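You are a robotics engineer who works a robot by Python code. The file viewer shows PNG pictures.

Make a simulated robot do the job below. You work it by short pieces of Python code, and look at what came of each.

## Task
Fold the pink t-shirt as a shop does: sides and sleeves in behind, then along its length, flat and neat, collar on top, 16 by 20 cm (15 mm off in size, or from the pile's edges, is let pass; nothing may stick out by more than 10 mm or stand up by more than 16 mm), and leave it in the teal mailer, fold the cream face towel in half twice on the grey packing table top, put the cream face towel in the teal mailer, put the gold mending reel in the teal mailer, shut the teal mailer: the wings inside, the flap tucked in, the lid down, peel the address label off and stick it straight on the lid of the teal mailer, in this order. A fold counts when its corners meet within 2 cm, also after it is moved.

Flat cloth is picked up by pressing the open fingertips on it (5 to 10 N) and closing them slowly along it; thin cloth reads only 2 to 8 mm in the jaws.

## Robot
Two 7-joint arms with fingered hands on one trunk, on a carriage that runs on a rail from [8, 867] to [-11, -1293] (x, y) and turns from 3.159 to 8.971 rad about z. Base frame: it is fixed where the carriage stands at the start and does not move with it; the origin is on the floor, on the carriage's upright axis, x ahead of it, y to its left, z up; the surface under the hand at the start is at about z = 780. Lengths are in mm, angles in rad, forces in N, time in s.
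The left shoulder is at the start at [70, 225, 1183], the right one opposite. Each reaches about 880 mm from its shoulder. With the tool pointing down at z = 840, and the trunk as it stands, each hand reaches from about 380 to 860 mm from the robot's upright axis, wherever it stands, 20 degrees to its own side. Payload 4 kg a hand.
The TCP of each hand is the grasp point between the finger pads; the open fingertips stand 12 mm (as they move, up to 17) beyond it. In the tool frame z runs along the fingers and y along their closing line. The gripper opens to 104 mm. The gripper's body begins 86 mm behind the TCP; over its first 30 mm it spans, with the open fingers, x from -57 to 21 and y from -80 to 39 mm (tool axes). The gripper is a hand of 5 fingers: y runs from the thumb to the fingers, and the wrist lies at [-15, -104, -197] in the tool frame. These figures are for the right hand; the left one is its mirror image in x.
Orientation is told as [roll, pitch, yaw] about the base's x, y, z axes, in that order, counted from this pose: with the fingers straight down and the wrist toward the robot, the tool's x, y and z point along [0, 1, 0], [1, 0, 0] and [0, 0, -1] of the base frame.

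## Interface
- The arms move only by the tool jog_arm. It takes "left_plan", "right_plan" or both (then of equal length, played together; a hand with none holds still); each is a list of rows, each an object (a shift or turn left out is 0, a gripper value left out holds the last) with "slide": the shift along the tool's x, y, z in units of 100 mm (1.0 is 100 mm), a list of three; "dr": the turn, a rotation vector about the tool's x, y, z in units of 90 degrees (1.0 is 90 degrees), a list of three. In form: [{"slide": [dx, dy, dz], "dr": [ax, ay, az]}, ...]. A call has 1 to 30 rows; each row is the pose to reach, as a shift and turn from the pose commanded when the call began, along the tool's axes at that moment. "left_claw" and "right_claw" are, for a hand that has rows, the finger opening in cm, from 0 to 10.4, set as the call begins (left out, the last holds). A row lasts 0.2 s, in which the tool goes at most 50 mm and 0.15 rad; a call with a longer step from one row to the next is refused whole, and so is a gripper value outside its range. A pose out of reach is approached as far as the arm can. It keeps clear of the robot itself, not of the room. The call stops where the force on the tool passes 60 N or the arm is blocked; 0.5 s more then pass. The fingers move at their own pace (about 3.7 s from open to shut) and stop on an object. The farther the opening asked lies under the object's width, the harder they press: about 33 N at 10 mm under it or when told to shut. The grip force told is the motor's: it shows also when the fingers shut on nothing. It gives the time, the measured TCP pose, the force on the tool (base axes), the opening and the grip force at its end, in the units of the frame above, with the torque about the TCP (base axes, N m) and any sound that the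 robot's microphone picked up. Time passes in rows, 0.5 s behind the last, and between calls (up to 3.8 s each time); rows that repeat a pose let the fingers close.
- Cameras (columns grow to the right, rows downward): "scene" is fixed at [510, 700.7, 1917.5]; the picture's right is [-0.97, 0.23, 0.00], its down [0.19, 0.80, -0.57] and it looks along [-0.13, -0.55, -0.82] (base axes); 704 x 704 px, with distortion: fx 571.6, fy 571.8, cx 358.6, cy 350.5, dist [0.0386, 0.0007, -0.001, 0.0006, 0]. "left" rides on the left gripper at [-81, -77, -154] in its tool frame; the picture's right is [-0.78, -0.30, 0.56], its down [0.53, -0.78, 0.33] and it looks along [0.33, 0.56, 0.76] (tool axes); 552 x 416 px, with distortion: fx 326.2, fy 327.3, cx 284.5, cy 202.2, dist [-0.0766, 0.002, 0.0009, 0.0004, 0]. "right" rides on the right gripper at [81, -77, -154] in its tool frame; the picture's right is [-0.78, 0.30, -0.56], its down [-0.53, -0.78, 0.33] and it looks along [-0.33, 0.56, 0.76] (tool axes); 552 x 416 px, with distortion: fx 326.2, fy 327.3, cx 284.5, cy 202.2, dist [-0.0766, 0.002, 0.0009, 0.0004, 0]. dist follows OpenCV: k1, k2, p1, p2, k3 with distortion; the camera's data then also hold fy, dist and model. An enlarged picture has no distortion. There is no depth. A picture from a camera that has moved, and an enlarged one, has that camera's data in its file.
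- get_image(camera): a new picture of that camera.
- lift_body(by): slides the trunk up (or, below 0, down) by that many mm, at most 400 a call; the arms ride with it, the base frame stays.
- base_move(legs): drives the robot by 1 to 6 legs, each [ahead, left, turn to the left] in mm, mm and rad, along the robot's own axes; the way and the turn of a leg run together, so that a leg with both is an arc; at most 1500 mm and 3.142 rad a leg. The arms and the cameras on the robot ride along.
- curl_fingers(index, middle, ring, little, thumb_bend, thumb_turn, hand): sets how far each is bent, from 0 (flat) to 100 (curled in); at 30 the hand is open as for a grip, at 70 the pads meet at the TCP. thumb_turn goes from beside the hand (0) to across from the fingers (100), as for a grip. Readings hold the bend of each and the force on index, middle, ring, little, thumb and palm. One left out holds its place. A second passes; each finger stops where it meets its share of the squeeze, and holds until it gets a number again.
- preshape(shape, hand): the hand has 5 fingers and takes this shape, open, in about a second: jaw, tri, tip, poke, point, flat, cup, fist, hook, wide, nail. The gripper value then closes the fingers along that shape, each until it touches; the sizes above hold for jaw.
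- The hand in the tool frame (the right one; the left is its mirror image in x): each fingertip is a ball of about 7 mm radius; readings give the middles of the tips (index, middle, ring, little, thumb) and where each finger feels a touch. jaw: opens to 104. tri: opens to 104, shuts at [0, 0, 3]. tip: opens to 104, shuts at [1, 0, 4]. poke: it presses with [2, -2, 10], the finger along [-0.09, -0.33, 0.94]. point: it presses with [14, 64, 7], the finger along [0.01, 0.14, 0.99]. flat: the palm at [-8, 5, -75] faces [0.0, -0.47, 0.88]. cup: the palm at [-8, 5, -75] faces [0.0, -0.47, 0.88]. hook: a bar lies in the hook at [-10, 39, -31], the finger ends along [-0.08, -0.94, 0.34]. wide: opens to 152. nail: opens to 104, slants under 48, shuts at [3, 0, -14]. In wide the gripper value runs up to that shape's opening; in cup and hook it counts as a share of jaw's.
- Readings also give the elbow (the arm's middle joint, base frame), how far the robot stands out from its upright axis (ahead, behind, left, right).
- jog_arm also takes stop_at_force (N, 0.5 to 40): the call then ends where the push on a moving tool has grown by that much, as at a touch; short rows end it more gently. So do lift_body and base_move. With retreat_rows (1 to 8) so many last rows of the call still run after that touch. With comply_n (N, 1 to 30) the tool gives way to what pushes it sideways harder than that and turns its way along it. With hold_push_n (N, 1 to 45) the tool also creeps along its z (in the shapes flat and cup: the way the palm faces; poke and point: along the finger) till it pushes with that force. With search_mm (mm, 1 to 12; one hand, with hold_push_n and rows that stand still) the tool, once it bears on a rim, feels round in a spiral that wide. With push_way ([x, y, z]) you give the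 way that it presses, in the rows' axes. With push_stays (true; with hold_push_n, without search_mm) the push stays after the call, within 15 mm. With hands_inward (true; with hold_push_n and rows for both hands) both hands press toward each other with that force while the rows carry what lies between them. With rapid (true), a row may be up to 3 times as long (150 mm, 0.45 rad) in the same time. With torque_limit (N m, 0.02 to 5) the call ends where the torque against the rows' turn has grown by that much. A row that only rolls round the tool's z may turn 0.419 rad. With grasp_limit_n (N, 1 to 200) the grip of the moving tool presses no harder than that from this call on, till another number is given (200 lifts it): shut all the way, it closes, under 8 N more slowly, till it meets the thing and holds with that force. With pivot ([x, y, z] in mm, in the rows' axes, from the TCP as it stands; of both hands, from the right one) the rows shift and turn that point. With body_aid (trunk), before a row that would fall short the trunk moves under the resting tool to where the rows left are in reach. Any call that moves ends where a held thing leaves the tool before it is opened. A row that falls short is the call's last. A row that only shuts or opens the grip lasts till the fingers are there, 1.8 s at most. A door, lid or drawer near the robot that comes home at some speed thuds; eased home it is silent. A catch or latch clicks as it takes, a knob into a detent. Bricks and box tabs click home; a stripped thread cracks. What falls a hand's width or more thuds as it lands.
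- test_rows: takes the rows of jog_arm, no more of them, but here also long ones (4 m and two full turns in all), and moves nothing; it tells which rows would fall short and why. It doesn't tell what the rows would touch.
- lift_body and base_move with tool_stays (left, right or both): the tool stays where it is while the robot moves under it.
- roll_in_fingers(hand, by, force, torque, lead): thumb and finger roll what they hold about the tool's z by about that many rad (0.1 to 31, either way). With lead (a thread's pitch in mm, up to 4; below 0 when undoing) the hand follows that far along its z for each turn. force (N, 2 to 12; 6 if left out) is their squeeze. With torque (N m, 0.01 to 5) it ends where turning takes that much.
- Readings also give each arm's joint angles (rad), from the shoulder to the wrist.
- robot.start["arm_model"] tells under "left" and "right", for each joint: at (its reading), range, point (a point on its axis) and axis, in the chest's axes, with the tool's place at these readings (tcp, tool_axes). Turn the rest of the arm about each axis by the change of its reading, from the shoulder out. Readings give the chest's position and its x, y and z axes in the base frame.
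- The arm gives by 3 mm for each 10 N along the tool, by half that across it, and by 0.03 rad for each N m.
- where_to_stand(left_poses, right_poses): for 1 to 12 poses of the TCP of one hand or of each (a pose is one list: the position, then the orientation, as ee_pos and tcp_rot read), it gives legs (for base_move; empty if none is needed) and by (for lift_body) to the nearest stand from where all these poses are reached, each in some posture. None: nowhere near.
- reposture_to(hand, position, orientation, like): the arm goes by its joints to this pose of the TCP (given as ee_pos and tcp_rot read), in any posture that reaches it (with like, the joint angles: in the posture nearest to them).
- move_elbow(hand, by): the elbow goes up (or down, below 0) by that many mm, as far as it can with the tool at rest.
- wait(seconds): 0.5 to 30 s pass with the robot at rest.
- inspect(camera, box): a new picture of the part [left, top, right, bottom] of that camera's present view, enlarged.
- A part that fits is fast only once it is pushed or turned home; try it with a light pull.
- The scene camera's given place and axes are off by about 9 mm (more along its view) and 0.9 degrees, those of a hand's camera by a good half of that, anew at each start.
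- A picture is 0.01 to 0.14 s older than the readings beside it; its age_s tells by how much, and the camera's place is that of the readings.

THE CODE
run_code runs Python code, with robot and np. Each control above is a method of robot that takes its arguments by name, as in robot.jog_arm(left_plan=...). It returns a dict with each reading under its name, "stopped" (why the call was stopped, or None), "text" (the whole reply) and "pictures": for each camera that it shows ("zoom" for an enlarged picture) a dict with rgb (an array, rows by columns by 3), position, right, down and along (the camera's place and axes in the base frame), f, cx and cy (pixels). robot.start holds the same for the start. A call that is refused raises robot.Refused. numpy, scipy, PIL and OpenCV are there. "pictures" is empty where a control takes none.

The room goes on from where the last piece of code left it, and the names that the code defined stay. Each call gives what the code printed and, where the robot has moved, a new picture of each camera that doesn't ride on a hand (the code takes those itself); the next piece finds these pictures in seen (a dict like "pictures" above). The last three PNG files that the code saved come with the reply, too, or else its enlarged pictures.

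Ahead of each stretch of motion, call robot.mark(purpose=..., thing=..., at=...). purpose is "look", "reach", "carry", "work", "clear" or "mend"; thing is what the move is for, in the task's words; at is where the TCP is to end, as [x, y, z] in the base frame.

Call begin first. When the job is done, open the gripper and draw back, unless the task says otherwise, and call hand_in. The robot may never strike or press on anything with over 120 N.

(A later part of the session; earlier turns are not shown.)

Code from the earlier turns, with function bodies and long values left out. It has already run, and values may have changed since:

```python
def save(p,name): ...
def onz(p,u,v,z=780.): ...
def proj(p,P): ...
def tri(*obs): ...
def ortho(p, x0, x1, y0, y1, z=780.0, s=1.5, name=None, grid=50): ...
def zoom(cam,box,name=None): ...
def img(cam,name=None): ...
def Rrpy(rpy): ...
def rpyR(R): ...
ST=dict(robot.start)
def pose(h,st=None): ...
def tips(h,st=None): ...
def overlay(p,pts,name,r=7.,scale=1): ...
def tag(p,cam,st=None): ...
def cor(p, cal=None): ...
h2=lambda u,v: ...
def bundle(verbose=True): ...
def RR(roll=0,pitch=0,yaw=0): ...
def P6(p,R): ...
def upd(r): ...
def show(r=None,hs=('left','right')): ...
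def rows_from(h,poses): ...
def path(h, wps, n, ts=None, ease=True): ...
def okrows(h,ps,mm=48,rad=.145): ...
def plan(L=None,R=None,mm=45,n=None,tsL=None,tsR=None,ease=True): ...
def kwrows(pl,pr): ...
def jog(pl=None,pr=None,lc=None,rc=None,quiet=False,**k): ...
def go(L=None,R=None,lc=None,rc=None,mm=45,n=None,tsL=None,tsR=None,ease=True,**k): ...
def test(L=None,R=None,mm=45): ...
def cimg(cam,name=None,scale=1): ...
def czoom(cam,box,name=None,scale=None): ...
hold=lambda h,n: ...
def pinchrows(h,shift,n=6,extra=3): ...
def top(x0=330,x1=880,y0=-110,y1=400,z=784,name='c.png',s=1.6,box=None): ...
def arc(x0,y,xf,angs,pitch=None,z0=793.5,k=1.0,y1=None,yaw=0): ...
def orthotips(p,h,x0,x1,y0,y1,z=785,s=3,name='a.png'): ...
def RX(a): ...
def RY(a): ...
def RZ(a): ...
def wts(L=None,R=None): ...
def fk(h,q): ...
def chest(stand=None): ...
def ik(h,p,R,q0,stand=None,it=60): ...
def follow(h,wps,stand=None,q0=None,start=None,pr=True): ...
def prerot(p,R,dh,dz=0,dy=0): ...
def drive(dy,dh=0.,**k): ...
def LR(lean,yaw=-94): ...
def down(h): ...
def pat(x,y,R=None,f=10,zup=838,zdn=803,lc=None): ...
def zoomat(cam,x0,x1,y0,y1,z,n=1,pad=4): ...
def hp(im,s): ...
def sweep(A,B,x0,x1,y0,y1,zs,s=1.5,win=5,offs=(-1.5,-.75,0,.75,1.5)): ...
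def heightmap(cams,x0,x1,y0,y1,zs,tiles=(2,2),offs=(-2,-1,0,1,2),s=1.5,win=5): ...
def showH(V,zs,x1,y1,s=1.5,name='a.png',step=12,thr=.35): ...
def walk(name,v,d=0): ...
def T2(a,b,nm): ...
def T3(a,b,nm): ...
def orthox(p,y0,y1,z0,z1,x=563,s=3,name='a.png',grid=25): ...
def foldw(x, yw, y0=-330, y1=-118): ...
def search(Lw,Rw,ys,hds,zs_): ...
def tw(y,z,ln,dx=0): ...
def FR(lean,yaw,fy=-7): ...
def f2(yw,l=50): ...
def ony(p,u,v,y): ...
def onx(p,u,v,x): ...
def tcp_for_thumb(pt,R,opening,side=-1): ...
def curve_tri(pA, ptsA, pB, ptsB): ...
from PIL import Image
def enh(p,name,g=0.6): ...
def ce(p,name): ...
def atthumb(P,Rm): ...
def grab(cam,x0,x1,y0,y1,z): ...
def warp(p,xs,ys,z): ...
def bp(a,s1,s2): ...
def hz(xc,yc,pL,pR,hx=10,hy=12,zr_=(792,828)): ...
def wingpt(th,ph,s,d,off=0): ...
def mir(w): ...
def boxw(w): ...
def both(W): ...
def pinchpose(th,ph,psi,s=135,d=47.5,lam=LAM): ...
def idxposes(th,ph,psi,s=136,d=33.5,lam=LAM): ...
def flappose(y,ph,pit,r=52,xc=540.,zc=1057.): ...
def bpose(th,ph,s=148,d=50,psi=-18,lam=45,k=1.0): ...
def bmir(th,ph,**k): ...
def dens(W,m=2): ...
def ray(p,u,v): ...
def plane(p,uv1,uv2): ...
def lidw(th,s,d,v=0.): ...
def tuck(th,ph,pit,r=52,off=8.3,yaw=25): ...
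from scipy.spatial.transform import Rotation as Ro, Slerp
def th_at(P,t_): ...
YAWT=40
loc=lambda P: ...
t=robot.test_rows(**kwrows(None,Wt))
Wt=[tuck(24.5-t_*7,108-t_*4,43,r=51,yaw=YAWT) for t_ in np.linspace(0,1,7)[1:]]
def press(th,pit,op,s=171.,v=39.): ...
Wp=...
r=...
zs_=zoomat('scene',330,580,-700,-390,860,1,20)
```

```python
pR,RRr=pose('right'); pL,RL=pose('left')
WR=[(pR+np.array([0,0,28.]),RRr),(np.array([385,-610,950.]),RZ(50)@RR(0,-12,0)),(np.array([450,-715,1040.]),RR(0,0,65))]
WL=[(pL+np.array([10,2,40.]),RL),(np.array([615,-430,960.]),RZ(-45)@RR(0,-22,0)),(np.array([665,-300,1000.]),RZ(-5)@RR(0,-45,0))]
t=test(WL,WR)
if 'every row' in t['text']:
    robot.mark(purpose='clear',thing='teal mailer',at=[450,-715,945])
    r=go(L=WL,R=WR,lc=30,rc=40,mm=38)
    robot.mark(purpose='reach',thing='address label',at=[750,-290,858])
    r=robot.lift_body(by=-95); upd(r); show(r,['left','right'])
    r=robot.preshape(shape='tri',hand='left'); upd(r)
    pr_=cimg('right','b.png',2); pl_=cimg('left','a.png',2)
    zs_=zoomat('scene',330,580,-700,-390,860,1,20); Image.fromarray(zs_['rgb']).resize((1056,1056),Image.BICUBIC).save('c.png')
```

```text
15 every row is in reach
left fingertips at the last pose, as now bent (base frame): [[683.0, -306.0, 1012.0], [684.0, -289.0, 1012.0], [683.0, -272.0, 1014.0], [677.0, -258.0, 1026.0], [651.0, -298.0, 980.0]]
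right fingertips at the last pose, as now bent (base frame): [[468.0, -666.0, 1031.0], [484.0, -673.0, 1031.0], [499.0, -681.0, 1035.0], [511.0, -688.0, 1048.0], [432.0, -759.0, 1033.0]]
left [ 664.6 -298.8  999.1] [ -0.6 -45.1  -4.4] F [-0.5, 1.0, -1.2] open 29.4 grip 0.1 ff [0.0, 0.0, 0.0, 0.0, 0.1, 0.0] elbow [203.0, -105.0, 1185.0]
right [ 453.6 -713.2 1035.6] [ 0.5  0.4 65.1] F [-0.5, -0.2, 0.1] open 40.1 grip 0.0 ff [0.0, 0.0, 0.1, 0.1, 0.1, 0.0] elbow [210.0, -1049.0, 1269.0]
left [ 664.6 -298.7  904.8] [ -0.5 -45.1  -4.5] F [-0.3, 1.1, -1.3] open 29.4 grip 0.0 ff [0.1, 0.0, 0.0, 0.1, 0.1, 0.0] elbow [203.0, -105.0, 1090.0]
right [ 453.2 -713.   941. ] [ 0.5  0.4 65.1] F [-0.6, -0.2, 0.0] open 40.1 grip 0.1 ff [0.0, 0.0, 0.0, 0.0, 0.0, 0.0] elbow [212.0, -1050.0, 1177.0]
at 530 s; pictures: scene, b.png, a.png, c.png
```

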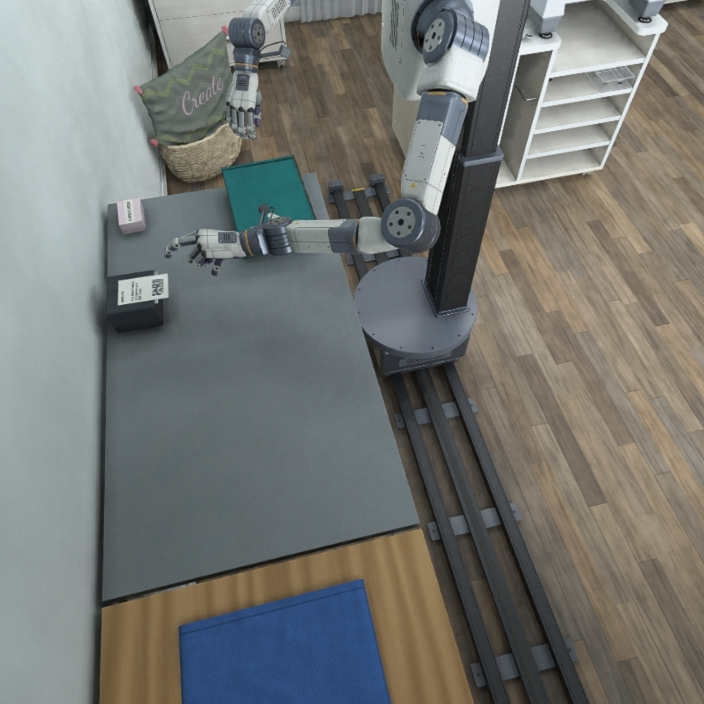

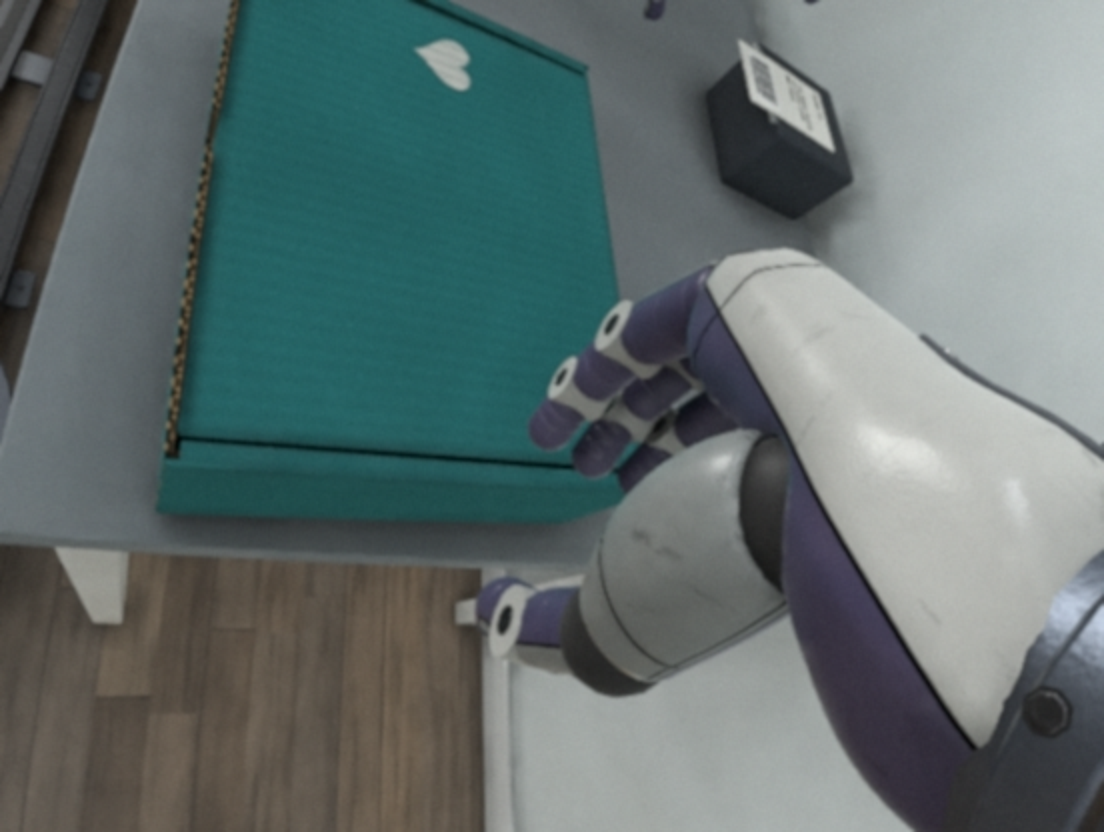

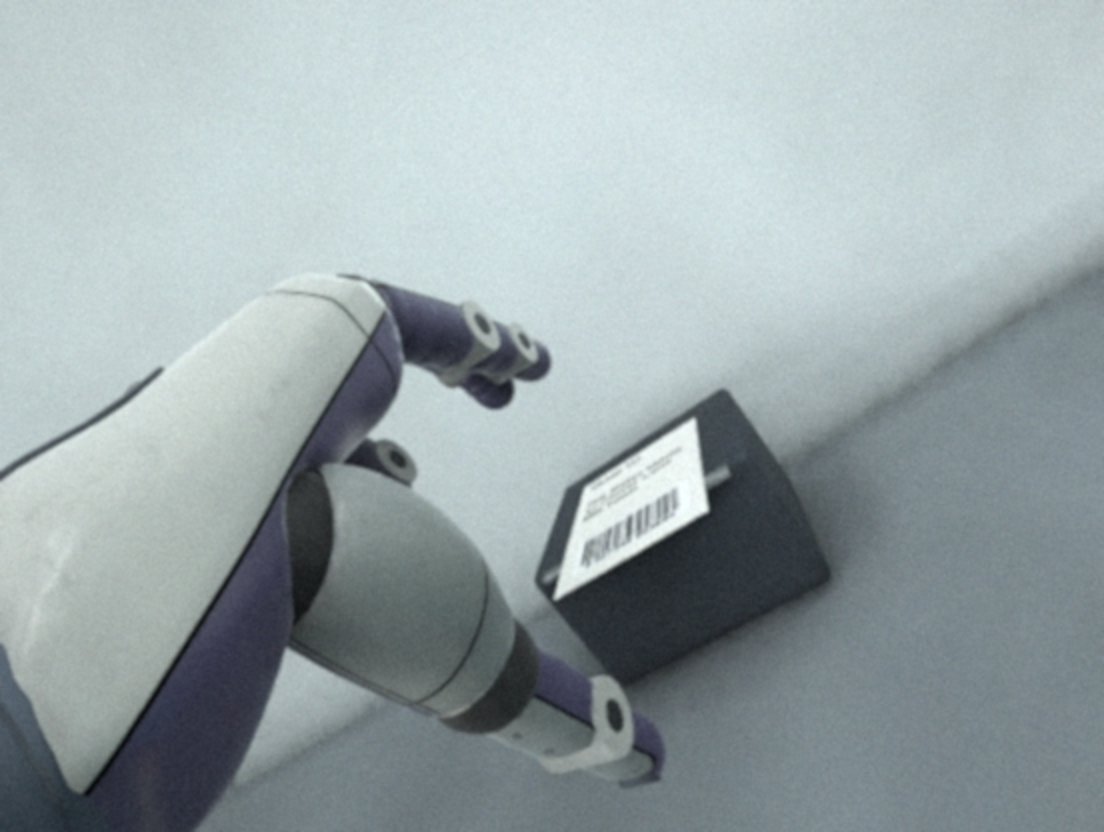

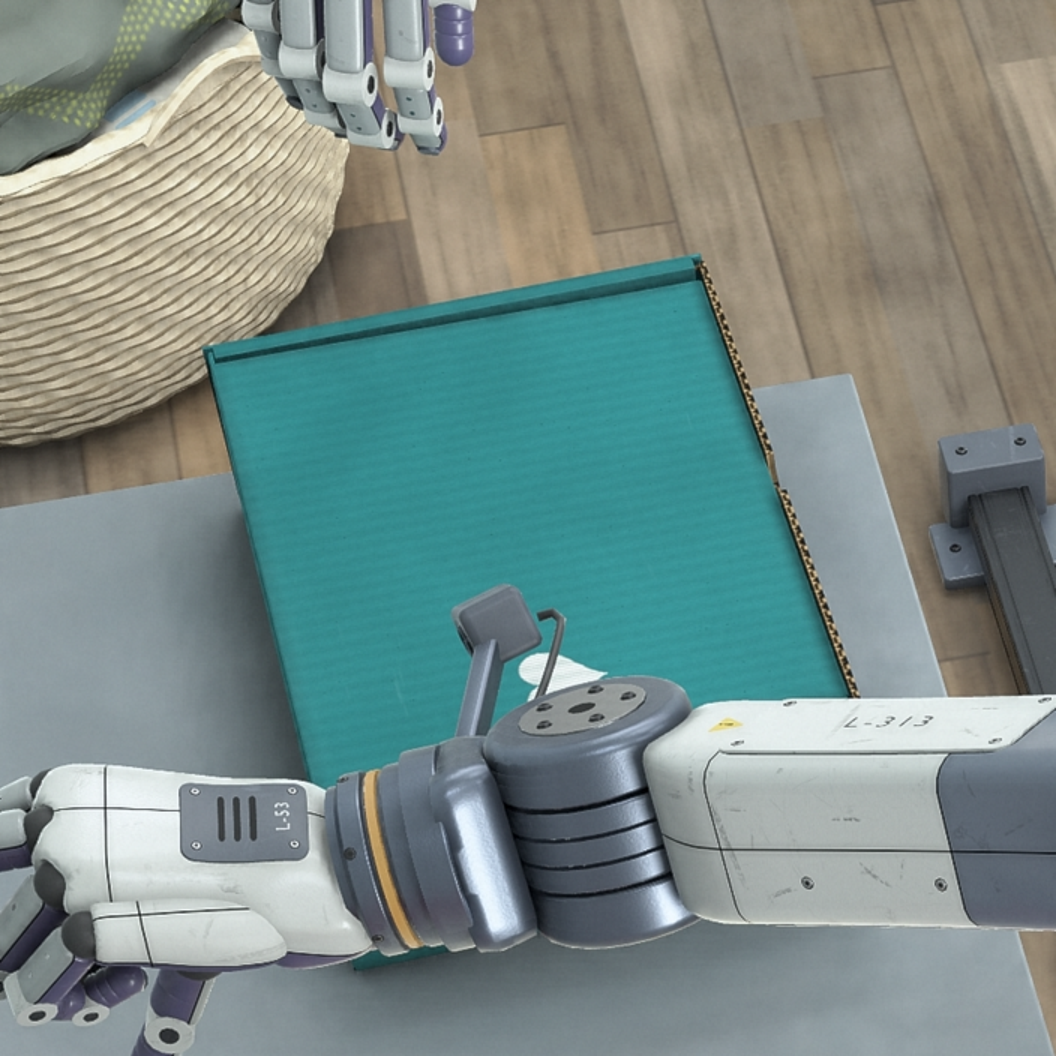

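```python
import inspect as _i, time
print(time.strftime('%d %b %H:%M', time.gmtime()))
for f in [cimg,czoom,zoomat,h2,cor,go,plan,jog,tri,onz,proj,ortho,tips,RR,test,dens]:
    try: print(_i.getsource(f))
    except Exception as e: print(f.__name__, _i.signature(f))
print(pose('left'),pose('right'))
pl_=cimg('left','a.png',2)
pr_=cimg('right','b.png',2)
ps_=cimg('scene','c.png',1.5)
```

```text
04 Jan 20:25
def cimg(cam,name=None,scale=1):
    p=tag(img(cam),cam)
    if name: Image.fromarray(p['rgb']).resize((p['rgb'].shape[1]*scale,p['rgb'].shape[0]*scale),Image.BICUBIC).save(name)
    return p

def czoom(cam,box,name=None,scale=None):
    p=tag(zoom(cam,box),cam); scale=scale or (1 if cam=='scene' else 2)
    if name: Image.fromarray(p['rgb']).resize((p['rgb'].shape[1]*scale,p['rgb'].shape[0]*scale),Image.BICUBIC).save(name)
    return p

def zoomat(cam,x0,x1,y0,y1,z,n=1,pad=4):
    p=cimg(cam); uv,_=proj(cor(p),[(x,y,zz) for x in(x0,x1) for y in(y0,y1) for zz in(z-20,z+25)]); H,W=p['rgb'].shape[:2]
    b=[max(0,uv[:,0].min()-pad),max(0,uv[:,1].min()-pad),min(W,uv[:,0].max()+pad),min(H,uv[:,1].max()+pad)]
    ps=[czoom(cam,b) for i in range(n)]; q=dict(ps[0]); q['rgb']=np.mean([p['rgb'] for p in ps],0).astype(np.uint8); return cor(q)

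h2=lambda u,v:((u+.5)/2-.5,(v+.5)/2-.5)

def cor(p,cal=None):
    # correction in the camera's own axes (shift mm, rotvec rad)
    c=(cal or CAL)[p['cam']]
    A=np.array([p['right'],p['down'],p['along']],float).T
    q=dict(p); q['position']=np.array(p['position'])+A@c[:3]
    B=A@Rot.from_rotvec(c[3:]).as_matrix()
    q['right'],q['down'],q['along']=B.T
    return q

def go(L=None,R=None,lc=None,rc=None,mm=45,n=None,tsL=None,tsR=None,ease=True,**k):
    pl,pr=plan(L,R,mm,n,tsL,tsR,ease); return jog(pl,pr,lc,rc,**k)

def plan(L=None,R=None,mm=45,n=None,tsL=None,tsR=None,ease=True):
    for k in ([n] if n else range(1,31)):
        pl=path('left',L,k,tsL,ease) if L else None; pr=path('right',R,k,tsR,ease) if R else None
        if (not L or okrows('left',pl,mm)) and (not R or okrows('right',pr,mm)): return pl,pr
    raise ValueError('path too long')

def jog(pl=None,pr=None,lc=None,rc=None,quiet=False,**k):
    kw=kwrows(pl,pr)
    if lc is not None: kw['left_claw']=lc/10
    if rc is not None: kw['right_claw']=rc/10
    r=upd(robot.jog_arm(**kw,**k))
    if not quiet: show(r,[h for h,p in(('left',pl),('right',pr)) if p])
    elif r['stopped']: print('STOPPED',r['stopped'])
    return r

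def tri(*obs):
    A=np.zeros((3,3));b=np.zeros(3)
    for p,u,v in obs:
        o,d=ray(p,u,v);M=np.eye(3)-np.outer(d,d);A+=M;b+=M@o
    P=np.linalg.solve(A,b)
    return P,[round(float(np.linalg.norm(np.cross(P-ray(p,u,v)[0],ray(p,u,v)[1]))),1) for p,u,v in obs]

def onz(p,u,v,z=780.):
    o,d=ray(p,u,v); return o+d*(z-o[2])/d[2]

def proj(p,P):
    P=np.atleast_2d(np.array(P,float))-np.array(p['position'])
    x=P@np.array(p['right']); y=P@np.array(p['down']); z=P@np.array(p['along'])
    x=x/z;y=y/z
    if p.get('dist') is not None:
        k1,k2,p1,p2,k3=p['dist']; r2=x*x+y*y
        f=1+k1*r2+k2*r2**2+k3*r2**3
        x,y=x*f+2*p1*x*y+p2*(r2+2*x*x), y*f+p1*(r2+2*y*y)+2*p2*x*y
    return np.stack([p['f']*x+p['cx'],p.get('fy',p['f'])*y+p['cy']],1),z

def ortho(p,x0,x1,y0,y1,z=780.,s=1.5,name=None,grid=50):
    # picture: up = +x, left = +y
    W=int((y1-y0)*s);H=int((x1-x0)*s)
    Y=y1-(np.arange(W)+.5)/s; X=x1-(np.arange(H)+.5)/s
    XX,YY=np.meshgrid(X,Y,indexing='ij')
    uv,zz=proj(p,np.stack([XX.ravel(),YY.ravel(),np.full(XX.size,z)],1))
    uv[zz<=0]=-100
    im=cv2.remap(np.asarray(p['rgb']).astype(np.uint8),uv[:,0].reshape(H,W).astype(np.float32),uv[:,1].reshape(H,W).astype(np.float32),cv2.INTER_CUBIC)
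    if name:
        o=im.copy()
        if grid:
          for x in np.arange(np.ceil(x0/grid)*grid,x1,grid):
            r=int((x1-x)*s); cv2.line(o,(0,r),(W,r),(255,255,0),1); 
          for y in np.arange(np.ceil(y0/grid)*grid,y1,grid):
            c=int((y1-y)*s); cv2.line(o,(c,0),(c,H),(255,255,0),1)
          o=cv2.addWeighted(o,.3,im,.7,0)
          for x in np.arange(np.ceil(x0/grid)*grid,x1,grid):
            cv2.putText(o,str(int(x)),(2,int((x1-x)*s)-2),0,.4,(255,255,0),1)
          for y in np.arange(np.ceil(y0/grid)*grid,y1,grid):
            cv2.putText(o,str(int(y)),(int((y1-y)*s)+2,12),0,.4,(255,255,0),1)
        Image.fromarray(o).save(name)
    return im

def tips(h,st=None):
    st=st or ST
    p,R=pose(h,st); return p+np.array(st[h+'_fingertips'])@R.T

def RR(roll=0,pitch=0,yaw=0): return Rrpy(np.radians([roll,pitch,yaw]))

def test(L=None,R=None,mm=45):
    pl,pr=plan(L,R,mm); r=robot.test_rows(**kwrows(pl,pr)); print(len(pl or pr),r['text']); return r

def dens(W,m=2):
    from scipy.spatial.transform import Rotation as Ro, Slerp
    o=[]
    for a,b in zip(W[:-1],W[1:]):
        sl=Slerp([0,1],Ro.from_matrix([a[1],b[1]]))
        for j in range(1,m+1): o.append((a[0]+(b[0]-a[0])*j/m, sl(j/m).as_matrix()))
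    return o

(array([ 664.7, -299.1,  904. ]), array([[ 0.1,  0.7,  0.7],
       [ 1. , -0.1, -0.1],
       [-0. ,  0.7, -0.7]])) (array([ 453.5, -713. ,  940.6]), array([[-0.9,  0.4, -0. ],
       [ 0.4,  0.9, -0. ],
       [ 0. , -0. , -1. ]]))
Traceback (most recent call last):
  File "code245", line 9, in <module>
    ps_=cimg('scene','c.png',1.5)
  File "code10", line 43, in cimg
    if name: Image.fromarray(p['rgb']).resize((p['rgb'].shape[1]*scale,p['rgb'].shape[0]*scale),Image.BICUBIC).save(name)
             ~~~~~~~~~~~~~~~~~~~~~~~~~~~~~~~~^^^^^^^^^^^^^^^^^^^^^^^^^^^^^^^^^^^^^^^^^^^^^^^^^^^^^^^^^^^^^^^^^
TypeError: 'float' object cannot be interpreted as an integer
at 530 s; pictures: a.png, b.png
```

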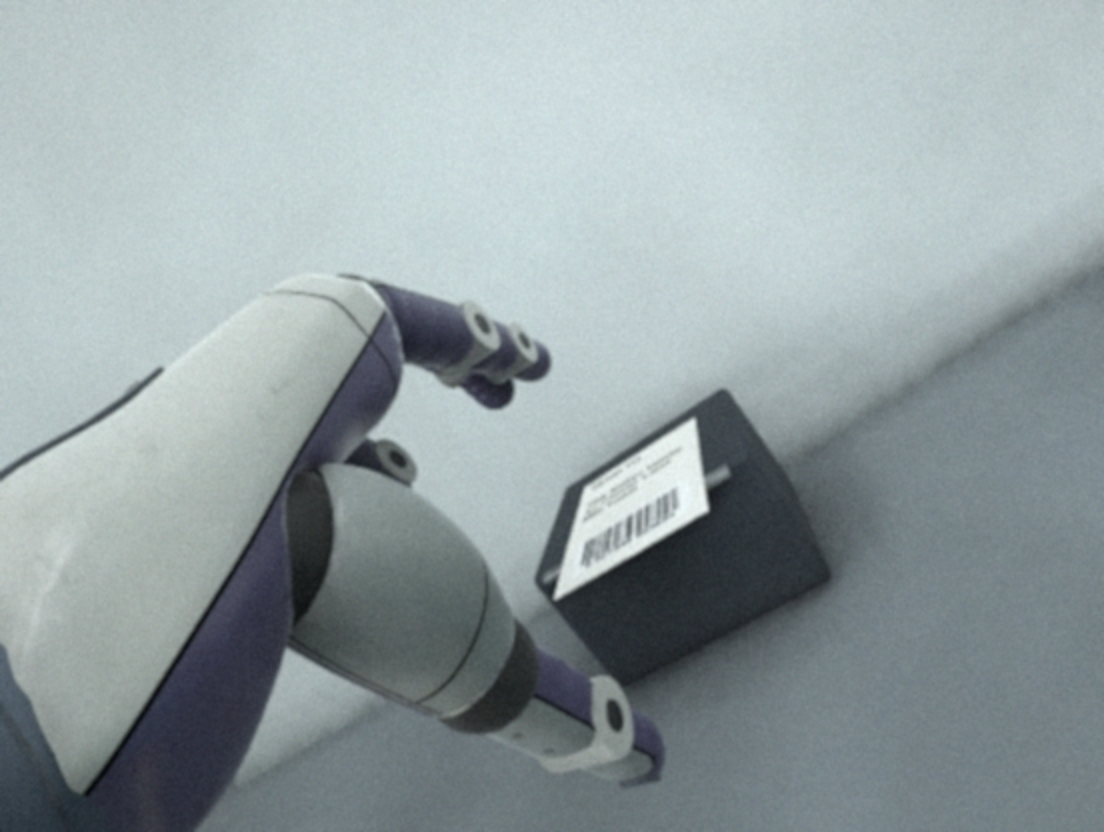

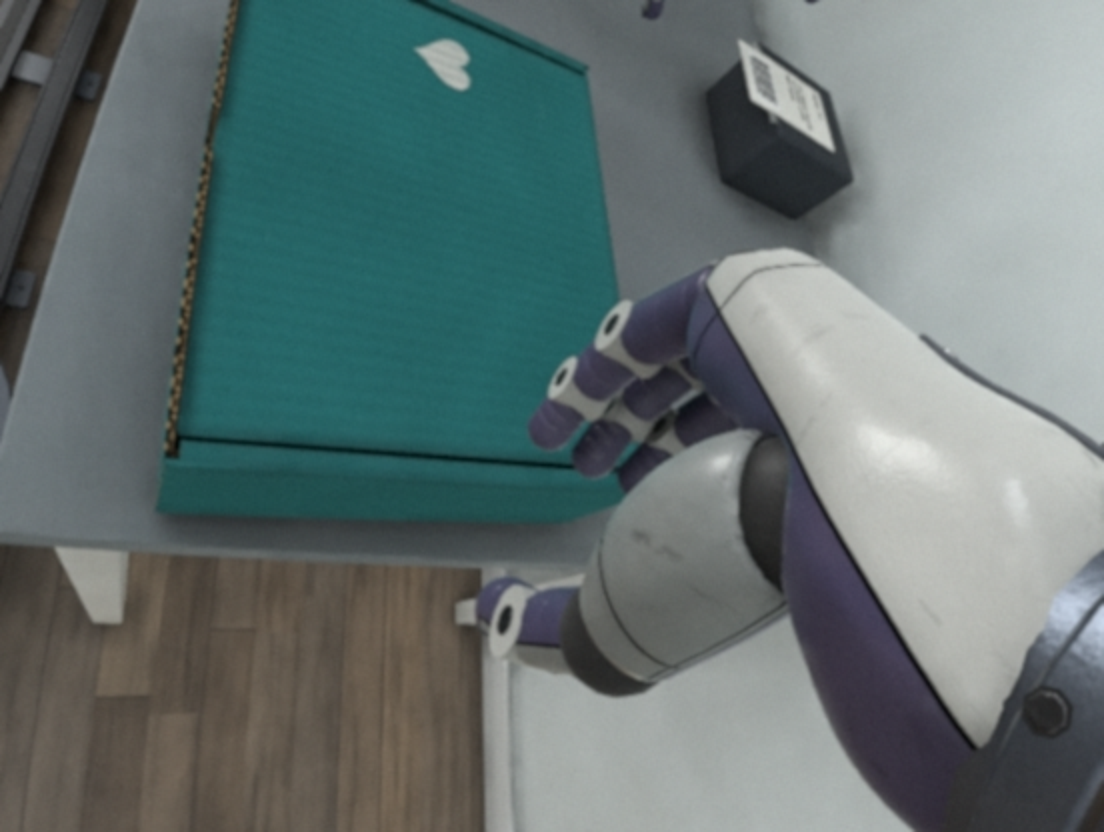

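```python
zl=czoom('left',[250,180,400,330],'a.png')
zr=czoom('right',[340,5,440,105],'b.png')
zs=zoomat('scene',725,900,-370,-220,850,n=3)
Image.fromarray(zs['rgb']).save('c.png')
print(zl['rgb'].shape,zr['rgb'].shape,zs['rgb'].shape)
```

```text
(417, 552, 3) (417, 552, 3) (704, 704, 3)
at 530 s; pictures: a.png, b.png, c.png
```

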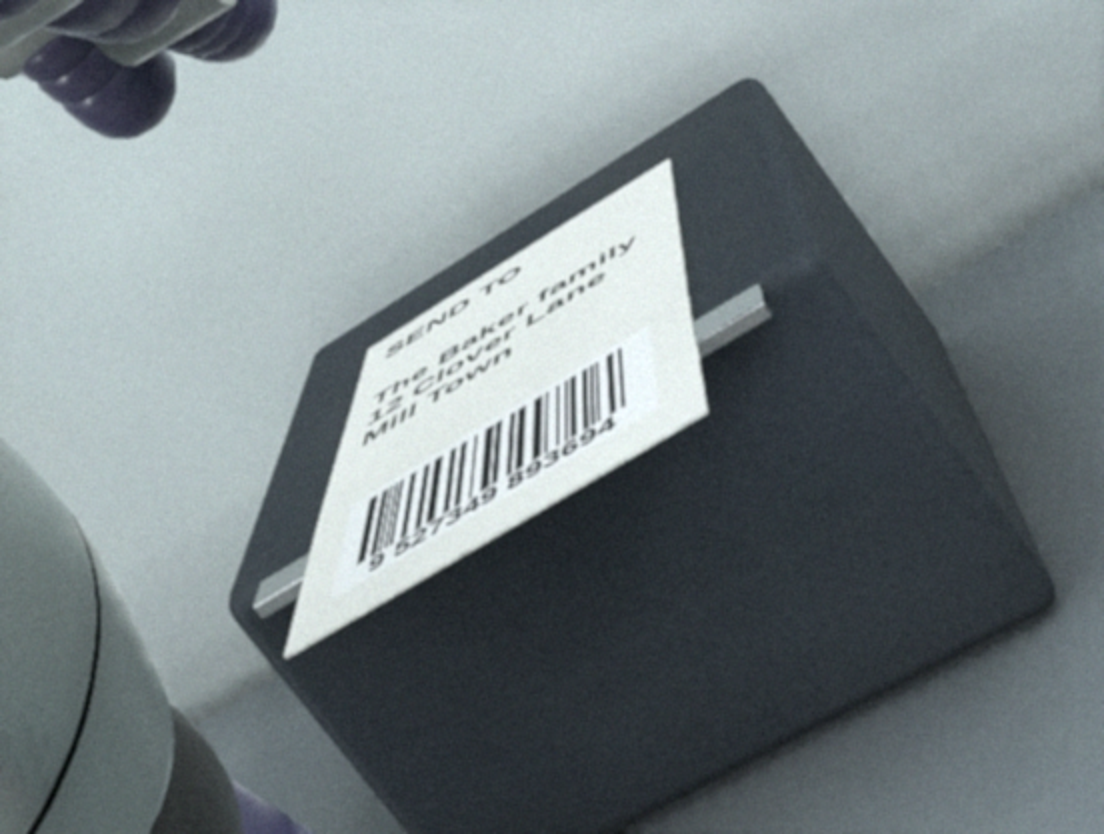

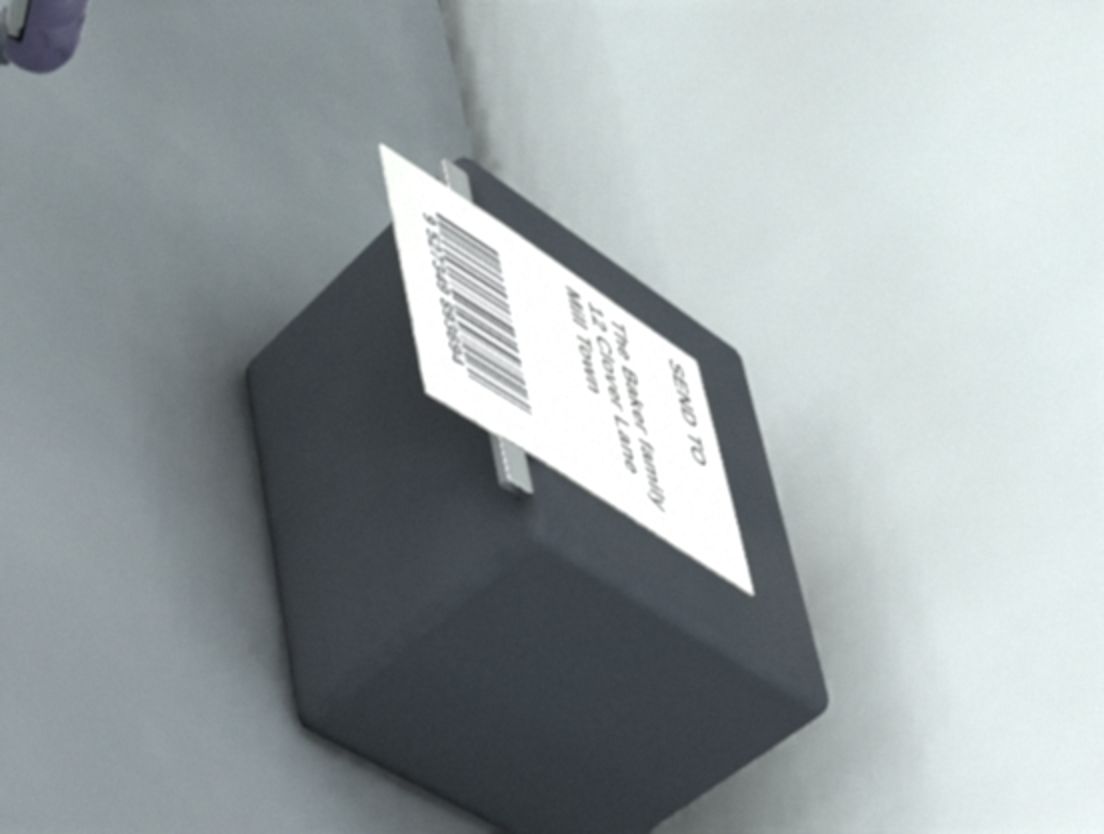

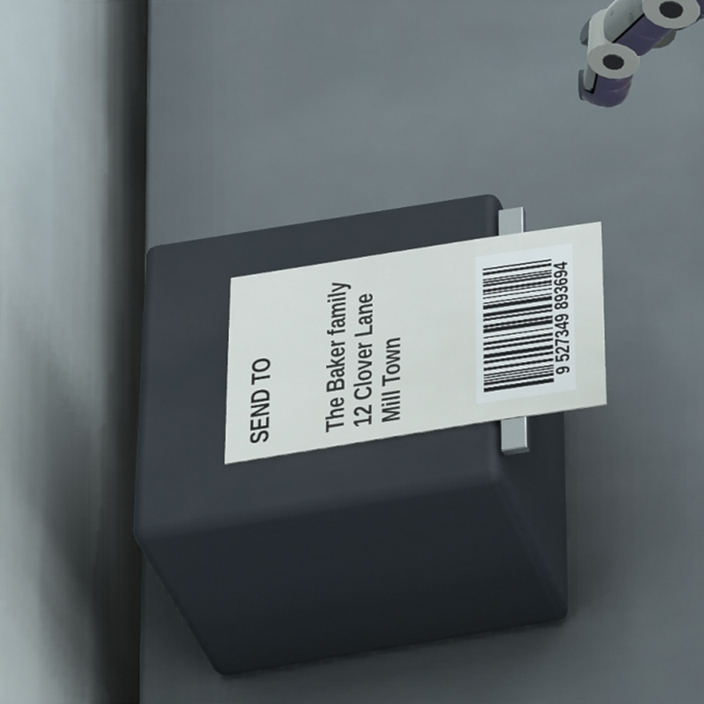

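```python
L_=cor(zl);R_=cor(zr)
obs={'NL':((285,659),(380,144),(606.5,404)),'NR':((709,413),(425,392),(601,222)),'FR':((670,158),(754,596),(231,277)),'FL':((366,346),(694,359),(225,464)),
 'barL':((253,605),(443,161),(528,448)),'barR':((767,304),(512,485),(523,207))}
C={}
for k,(a,b,c) in obs.items():
    P,e=tri((L_,*h2(*a)),(R_,*h2(*b)),(zs,*c)); P2,e2=tri((L_,*h2(*a)),(zs,*c)); P3,e3=tri((L_,*h2(*a)),(R_,*h2(*b)))
    C[k]=P; print(k,P.round(1),e,P2.round(1),e2,P3.round(1),e3)
print(np.linalg.norm(C['NL']-C['NR']),np.linalg.norm(C['NL']-C['FL']))
d=(C['FL']+C['FR']-C['NL']-C['NR'])/2; print(np.degrees(np.arctan2(d[1],d[0])),d)
zm=zoomat('scene',340,570,-690,-395,850,n=3)
Image.fromarray(zm['rgb']).resize((1408,1408),Image.BICUBIC).save('a.png')
ortho(zm,330,580,-700,-380,z=858,s=3,name='b.png')
print(ST['left_fingertips'])
```

```text
NL [ 736.6 -249.6  854.5] [1.5, 1.3, 0.6] [ 735.8 -248.9  855.4] [0.6, 0.6] [ 741.  -245.8  852.1] [0.4, 0.4]
NR [ 734.1 -325.6  854.2] [1.4, 1.2, 0.8] [ 733.3 -324.8  855.2] [0.6, 0.6] [ 737.2 -323.7  852.5] [0.4, 0.4]
FR [ 848.4 -329.8  855.5] [1.5, 1.4, 0.8] [ 847.2 -328.8  856.3] [0.6, 0.6] [ 852.8 -327.9  853.9] [0.4, 0.4]
FL [ 850.6 -253.3  855.9] [1.3, 1.3, 0.4] [ 849.9 -252.5  856.9] [0.2, 0.2] [ 853.8 -251.3  854.7] [0.9, 0.9]
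barL [ 761.4 -238.7  854.3] [1.5, 1.5, 0.5] [ 760.5 -237.8  855.4] [0.1, 0.1] [ 765.6 -235.4  852.4] [0.9, 0.9]
barR [ 758.6 -338.8  853.9] [1.7, 1.7, 1.1] [ 757.1 -337.6  854.9] [0.5, 0.5] [ 763.2 -336.6  851.9] [0.2, 0.2]
76.00433460064846 114.05921359526704
-1.9850921483015957 [114.1  -4.    1.3]
[[-8.5, 56.2, 4.1], [8.6, 58.0, 5.3], [25.4, -8.0, -52.3], [35.7, -8.6, -58.2], [-0.2, -56.9, 1.5]]
at 530 s; pictures: a.png, b.png
```

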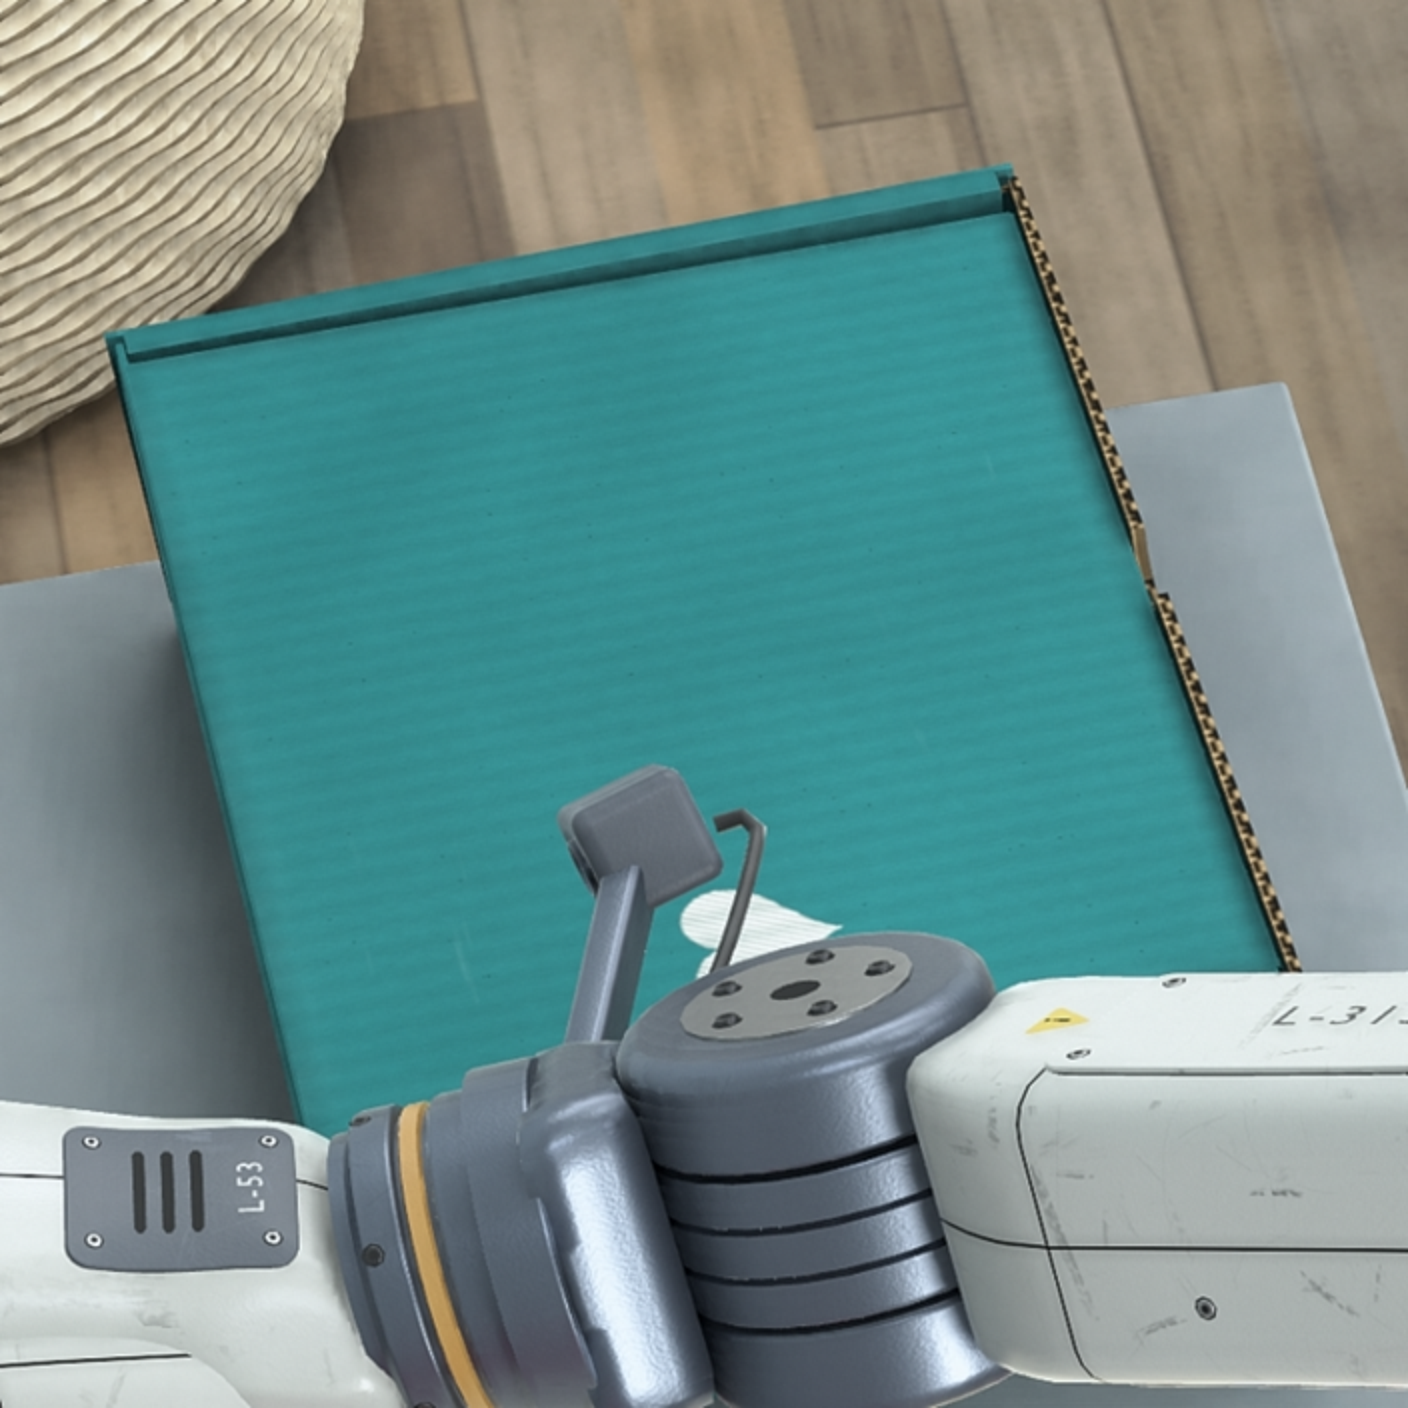

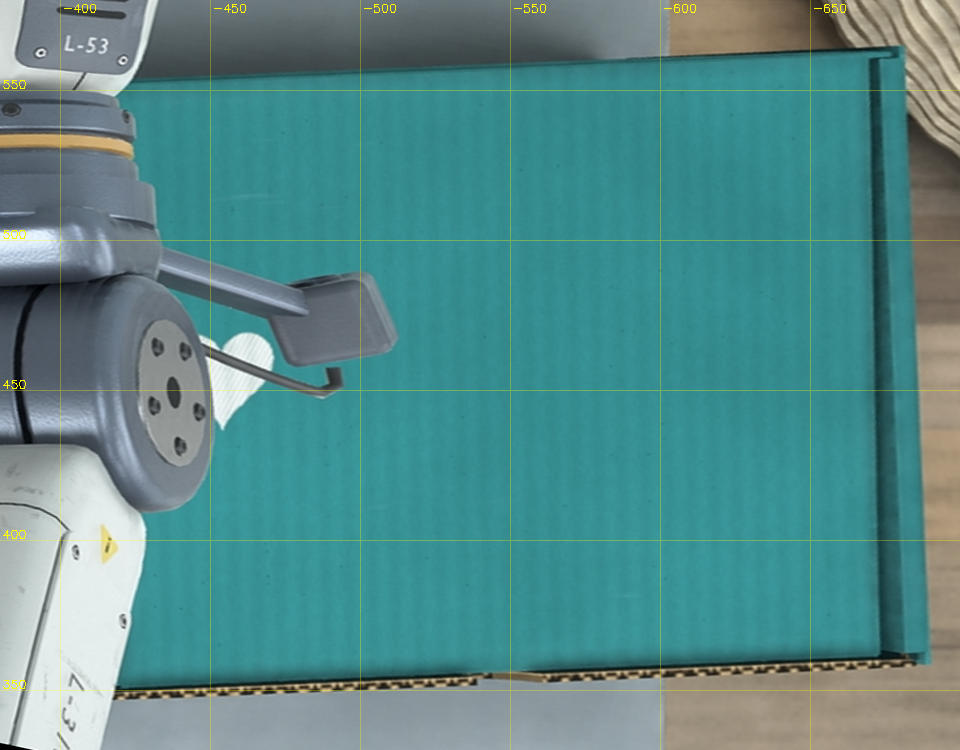

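```python
A=lambda *a:np.array(a,float)
Rg=RR(0,-55,-2)
W=[(A(705,-286.5,859),Rg),(A(748,-288,857.5),Rg)]
t=test(W,None,45)
ux=A(np.cos(np.radians(-2)),np.sin(np.radians(-2)),0)
P0=A(748,-288,859)
Wp=W+[(P0+ux*50+A(0,0,87),RR(0,-30,-2)),(P0+ux*45+A(0,0,130),RR(0,-30,-2))]
t=test(Wp,None,45)
def tl(L):
    p,R=pose('left'); rows=[{'slide':list((R.T@(q-p))/100),'dr':list(Ro.from_matrix(R.T@Q).as_rotvec()/(np.pi/2))} for q,Q in L]
    r=robot.test_rows(left_plan=rows); print(r['text'])
for pt in (30,40,50):
    print(pt); tl(Wp+[(A(620,-450,1000),RR(0,-30,0)),(A(463,-547,960),RR(0,-30,2.4)),(A(415,-549,882),RR(0,-pt,2.4))])
print(ST['left_elbow'] if 'left_elbow' in ST else [k for k in ST])
```

```text
3 every row is in reach
left fingertips at the last pose, as now bent (base frame): [[784.0, -297.0, 903.0], [786.0, -280.0, 904.0], [700.0, -261.0, 882.0], [695.0, -250.0, 886.0], [715.0, -286.0, 808.0]]
8 every row is in reach
left fingertips at the last pose, as now bent (base frame): [[844.0, -299.0, 1015.0], [846.0, -282.0, 1015.0], [760.0, -263.0, 1032.0], [757.0, -252.0, 1038.0], [742.0, -287.0, 958.0]]
30
every row is in reach
left fingertips at the last pose, as now bent (base frame): [[468.0, -555.0, 907.0], [468.0, -538.0, 907.0], [381.0, -526.0, 924.0], [377.0, -515.0, 930.0], [364.0, -551.0, 850.0]]
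40
every row is in reach
left fingertips at the last pose, as now bent (base frame): [[462.0, -555.0, 916.0], [463.0, -538.0, 916.0], [374.0, -526.0, 917.0], [369.0, -515.0, 923.0], [370.0, -551.0, 842.0]]
50
every row is in reach
left fingertips at the last pose, as now bent (base frame): [[455.0, -555.0, 923.0], [456.0, -538.0, 924.0], [368.0, -526.0, 910.0], [362.0, -515.0, 914.0], [378.0, -551.0, 834.0]]
[203.0, -105.0, 1090.0]
at 530 s; pictures: scene
```

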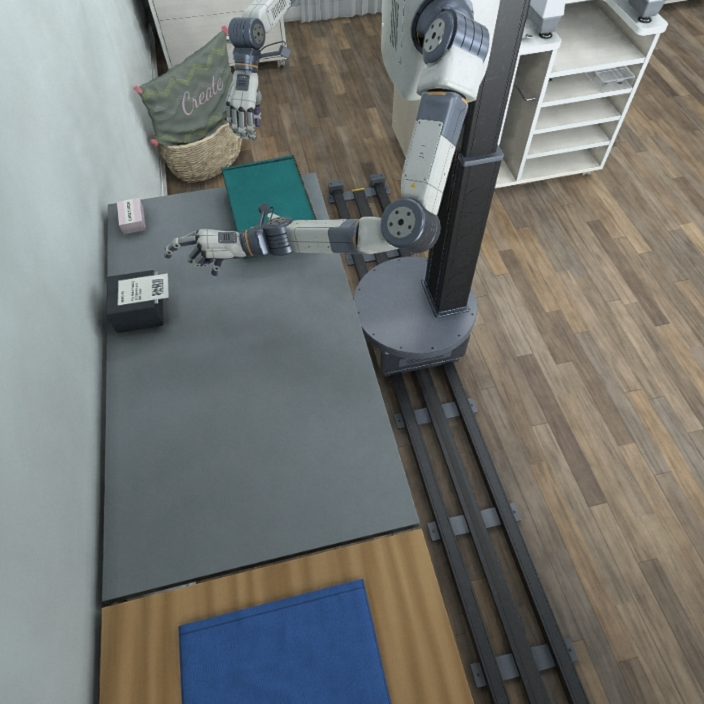

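```python
print(pose('left')[0], ST.get('time'))
robot.mark(purpose='reach',thing='address label',at=[748,-288,857.5])
r=go(L=[(A(700,-286.5,861),Rg),(A(748,-288,857.5),Rg)],lc=24,n=14)
print(tips('left').round(1))
zl=cimg('left','a.png',2)
zr=czoom('right',[320,0,440,110],'b.png')
zs=zoomat('scene',700,900,-370,-220,850,n=2); Image.fromarray(zs['rgb']).save('c.png')
```

```text
[ 664.7 -299.1  904. ] None
left [ 748.  -287.6  857.5] [  0.3 -54.8  -2.2] F [-0.4, 1.4, -1.6] open 24.3 grip 0.0 ff [0.0, 0.0, 0.0, 0.0, 0.0, 0.0] elbow [273.0, -201.0, 1070.0]
[[ 762.1 -297.1  870.7]
 [ 761.9 -279.7  870.6]
 [ 699.5 -261.6  883.1]
 [ 693.7 -248.8  887.1]
 [ 738.8 -287.8  839.3]]
at 533 s; pictures: scene, a.png, b.png, c.png
```

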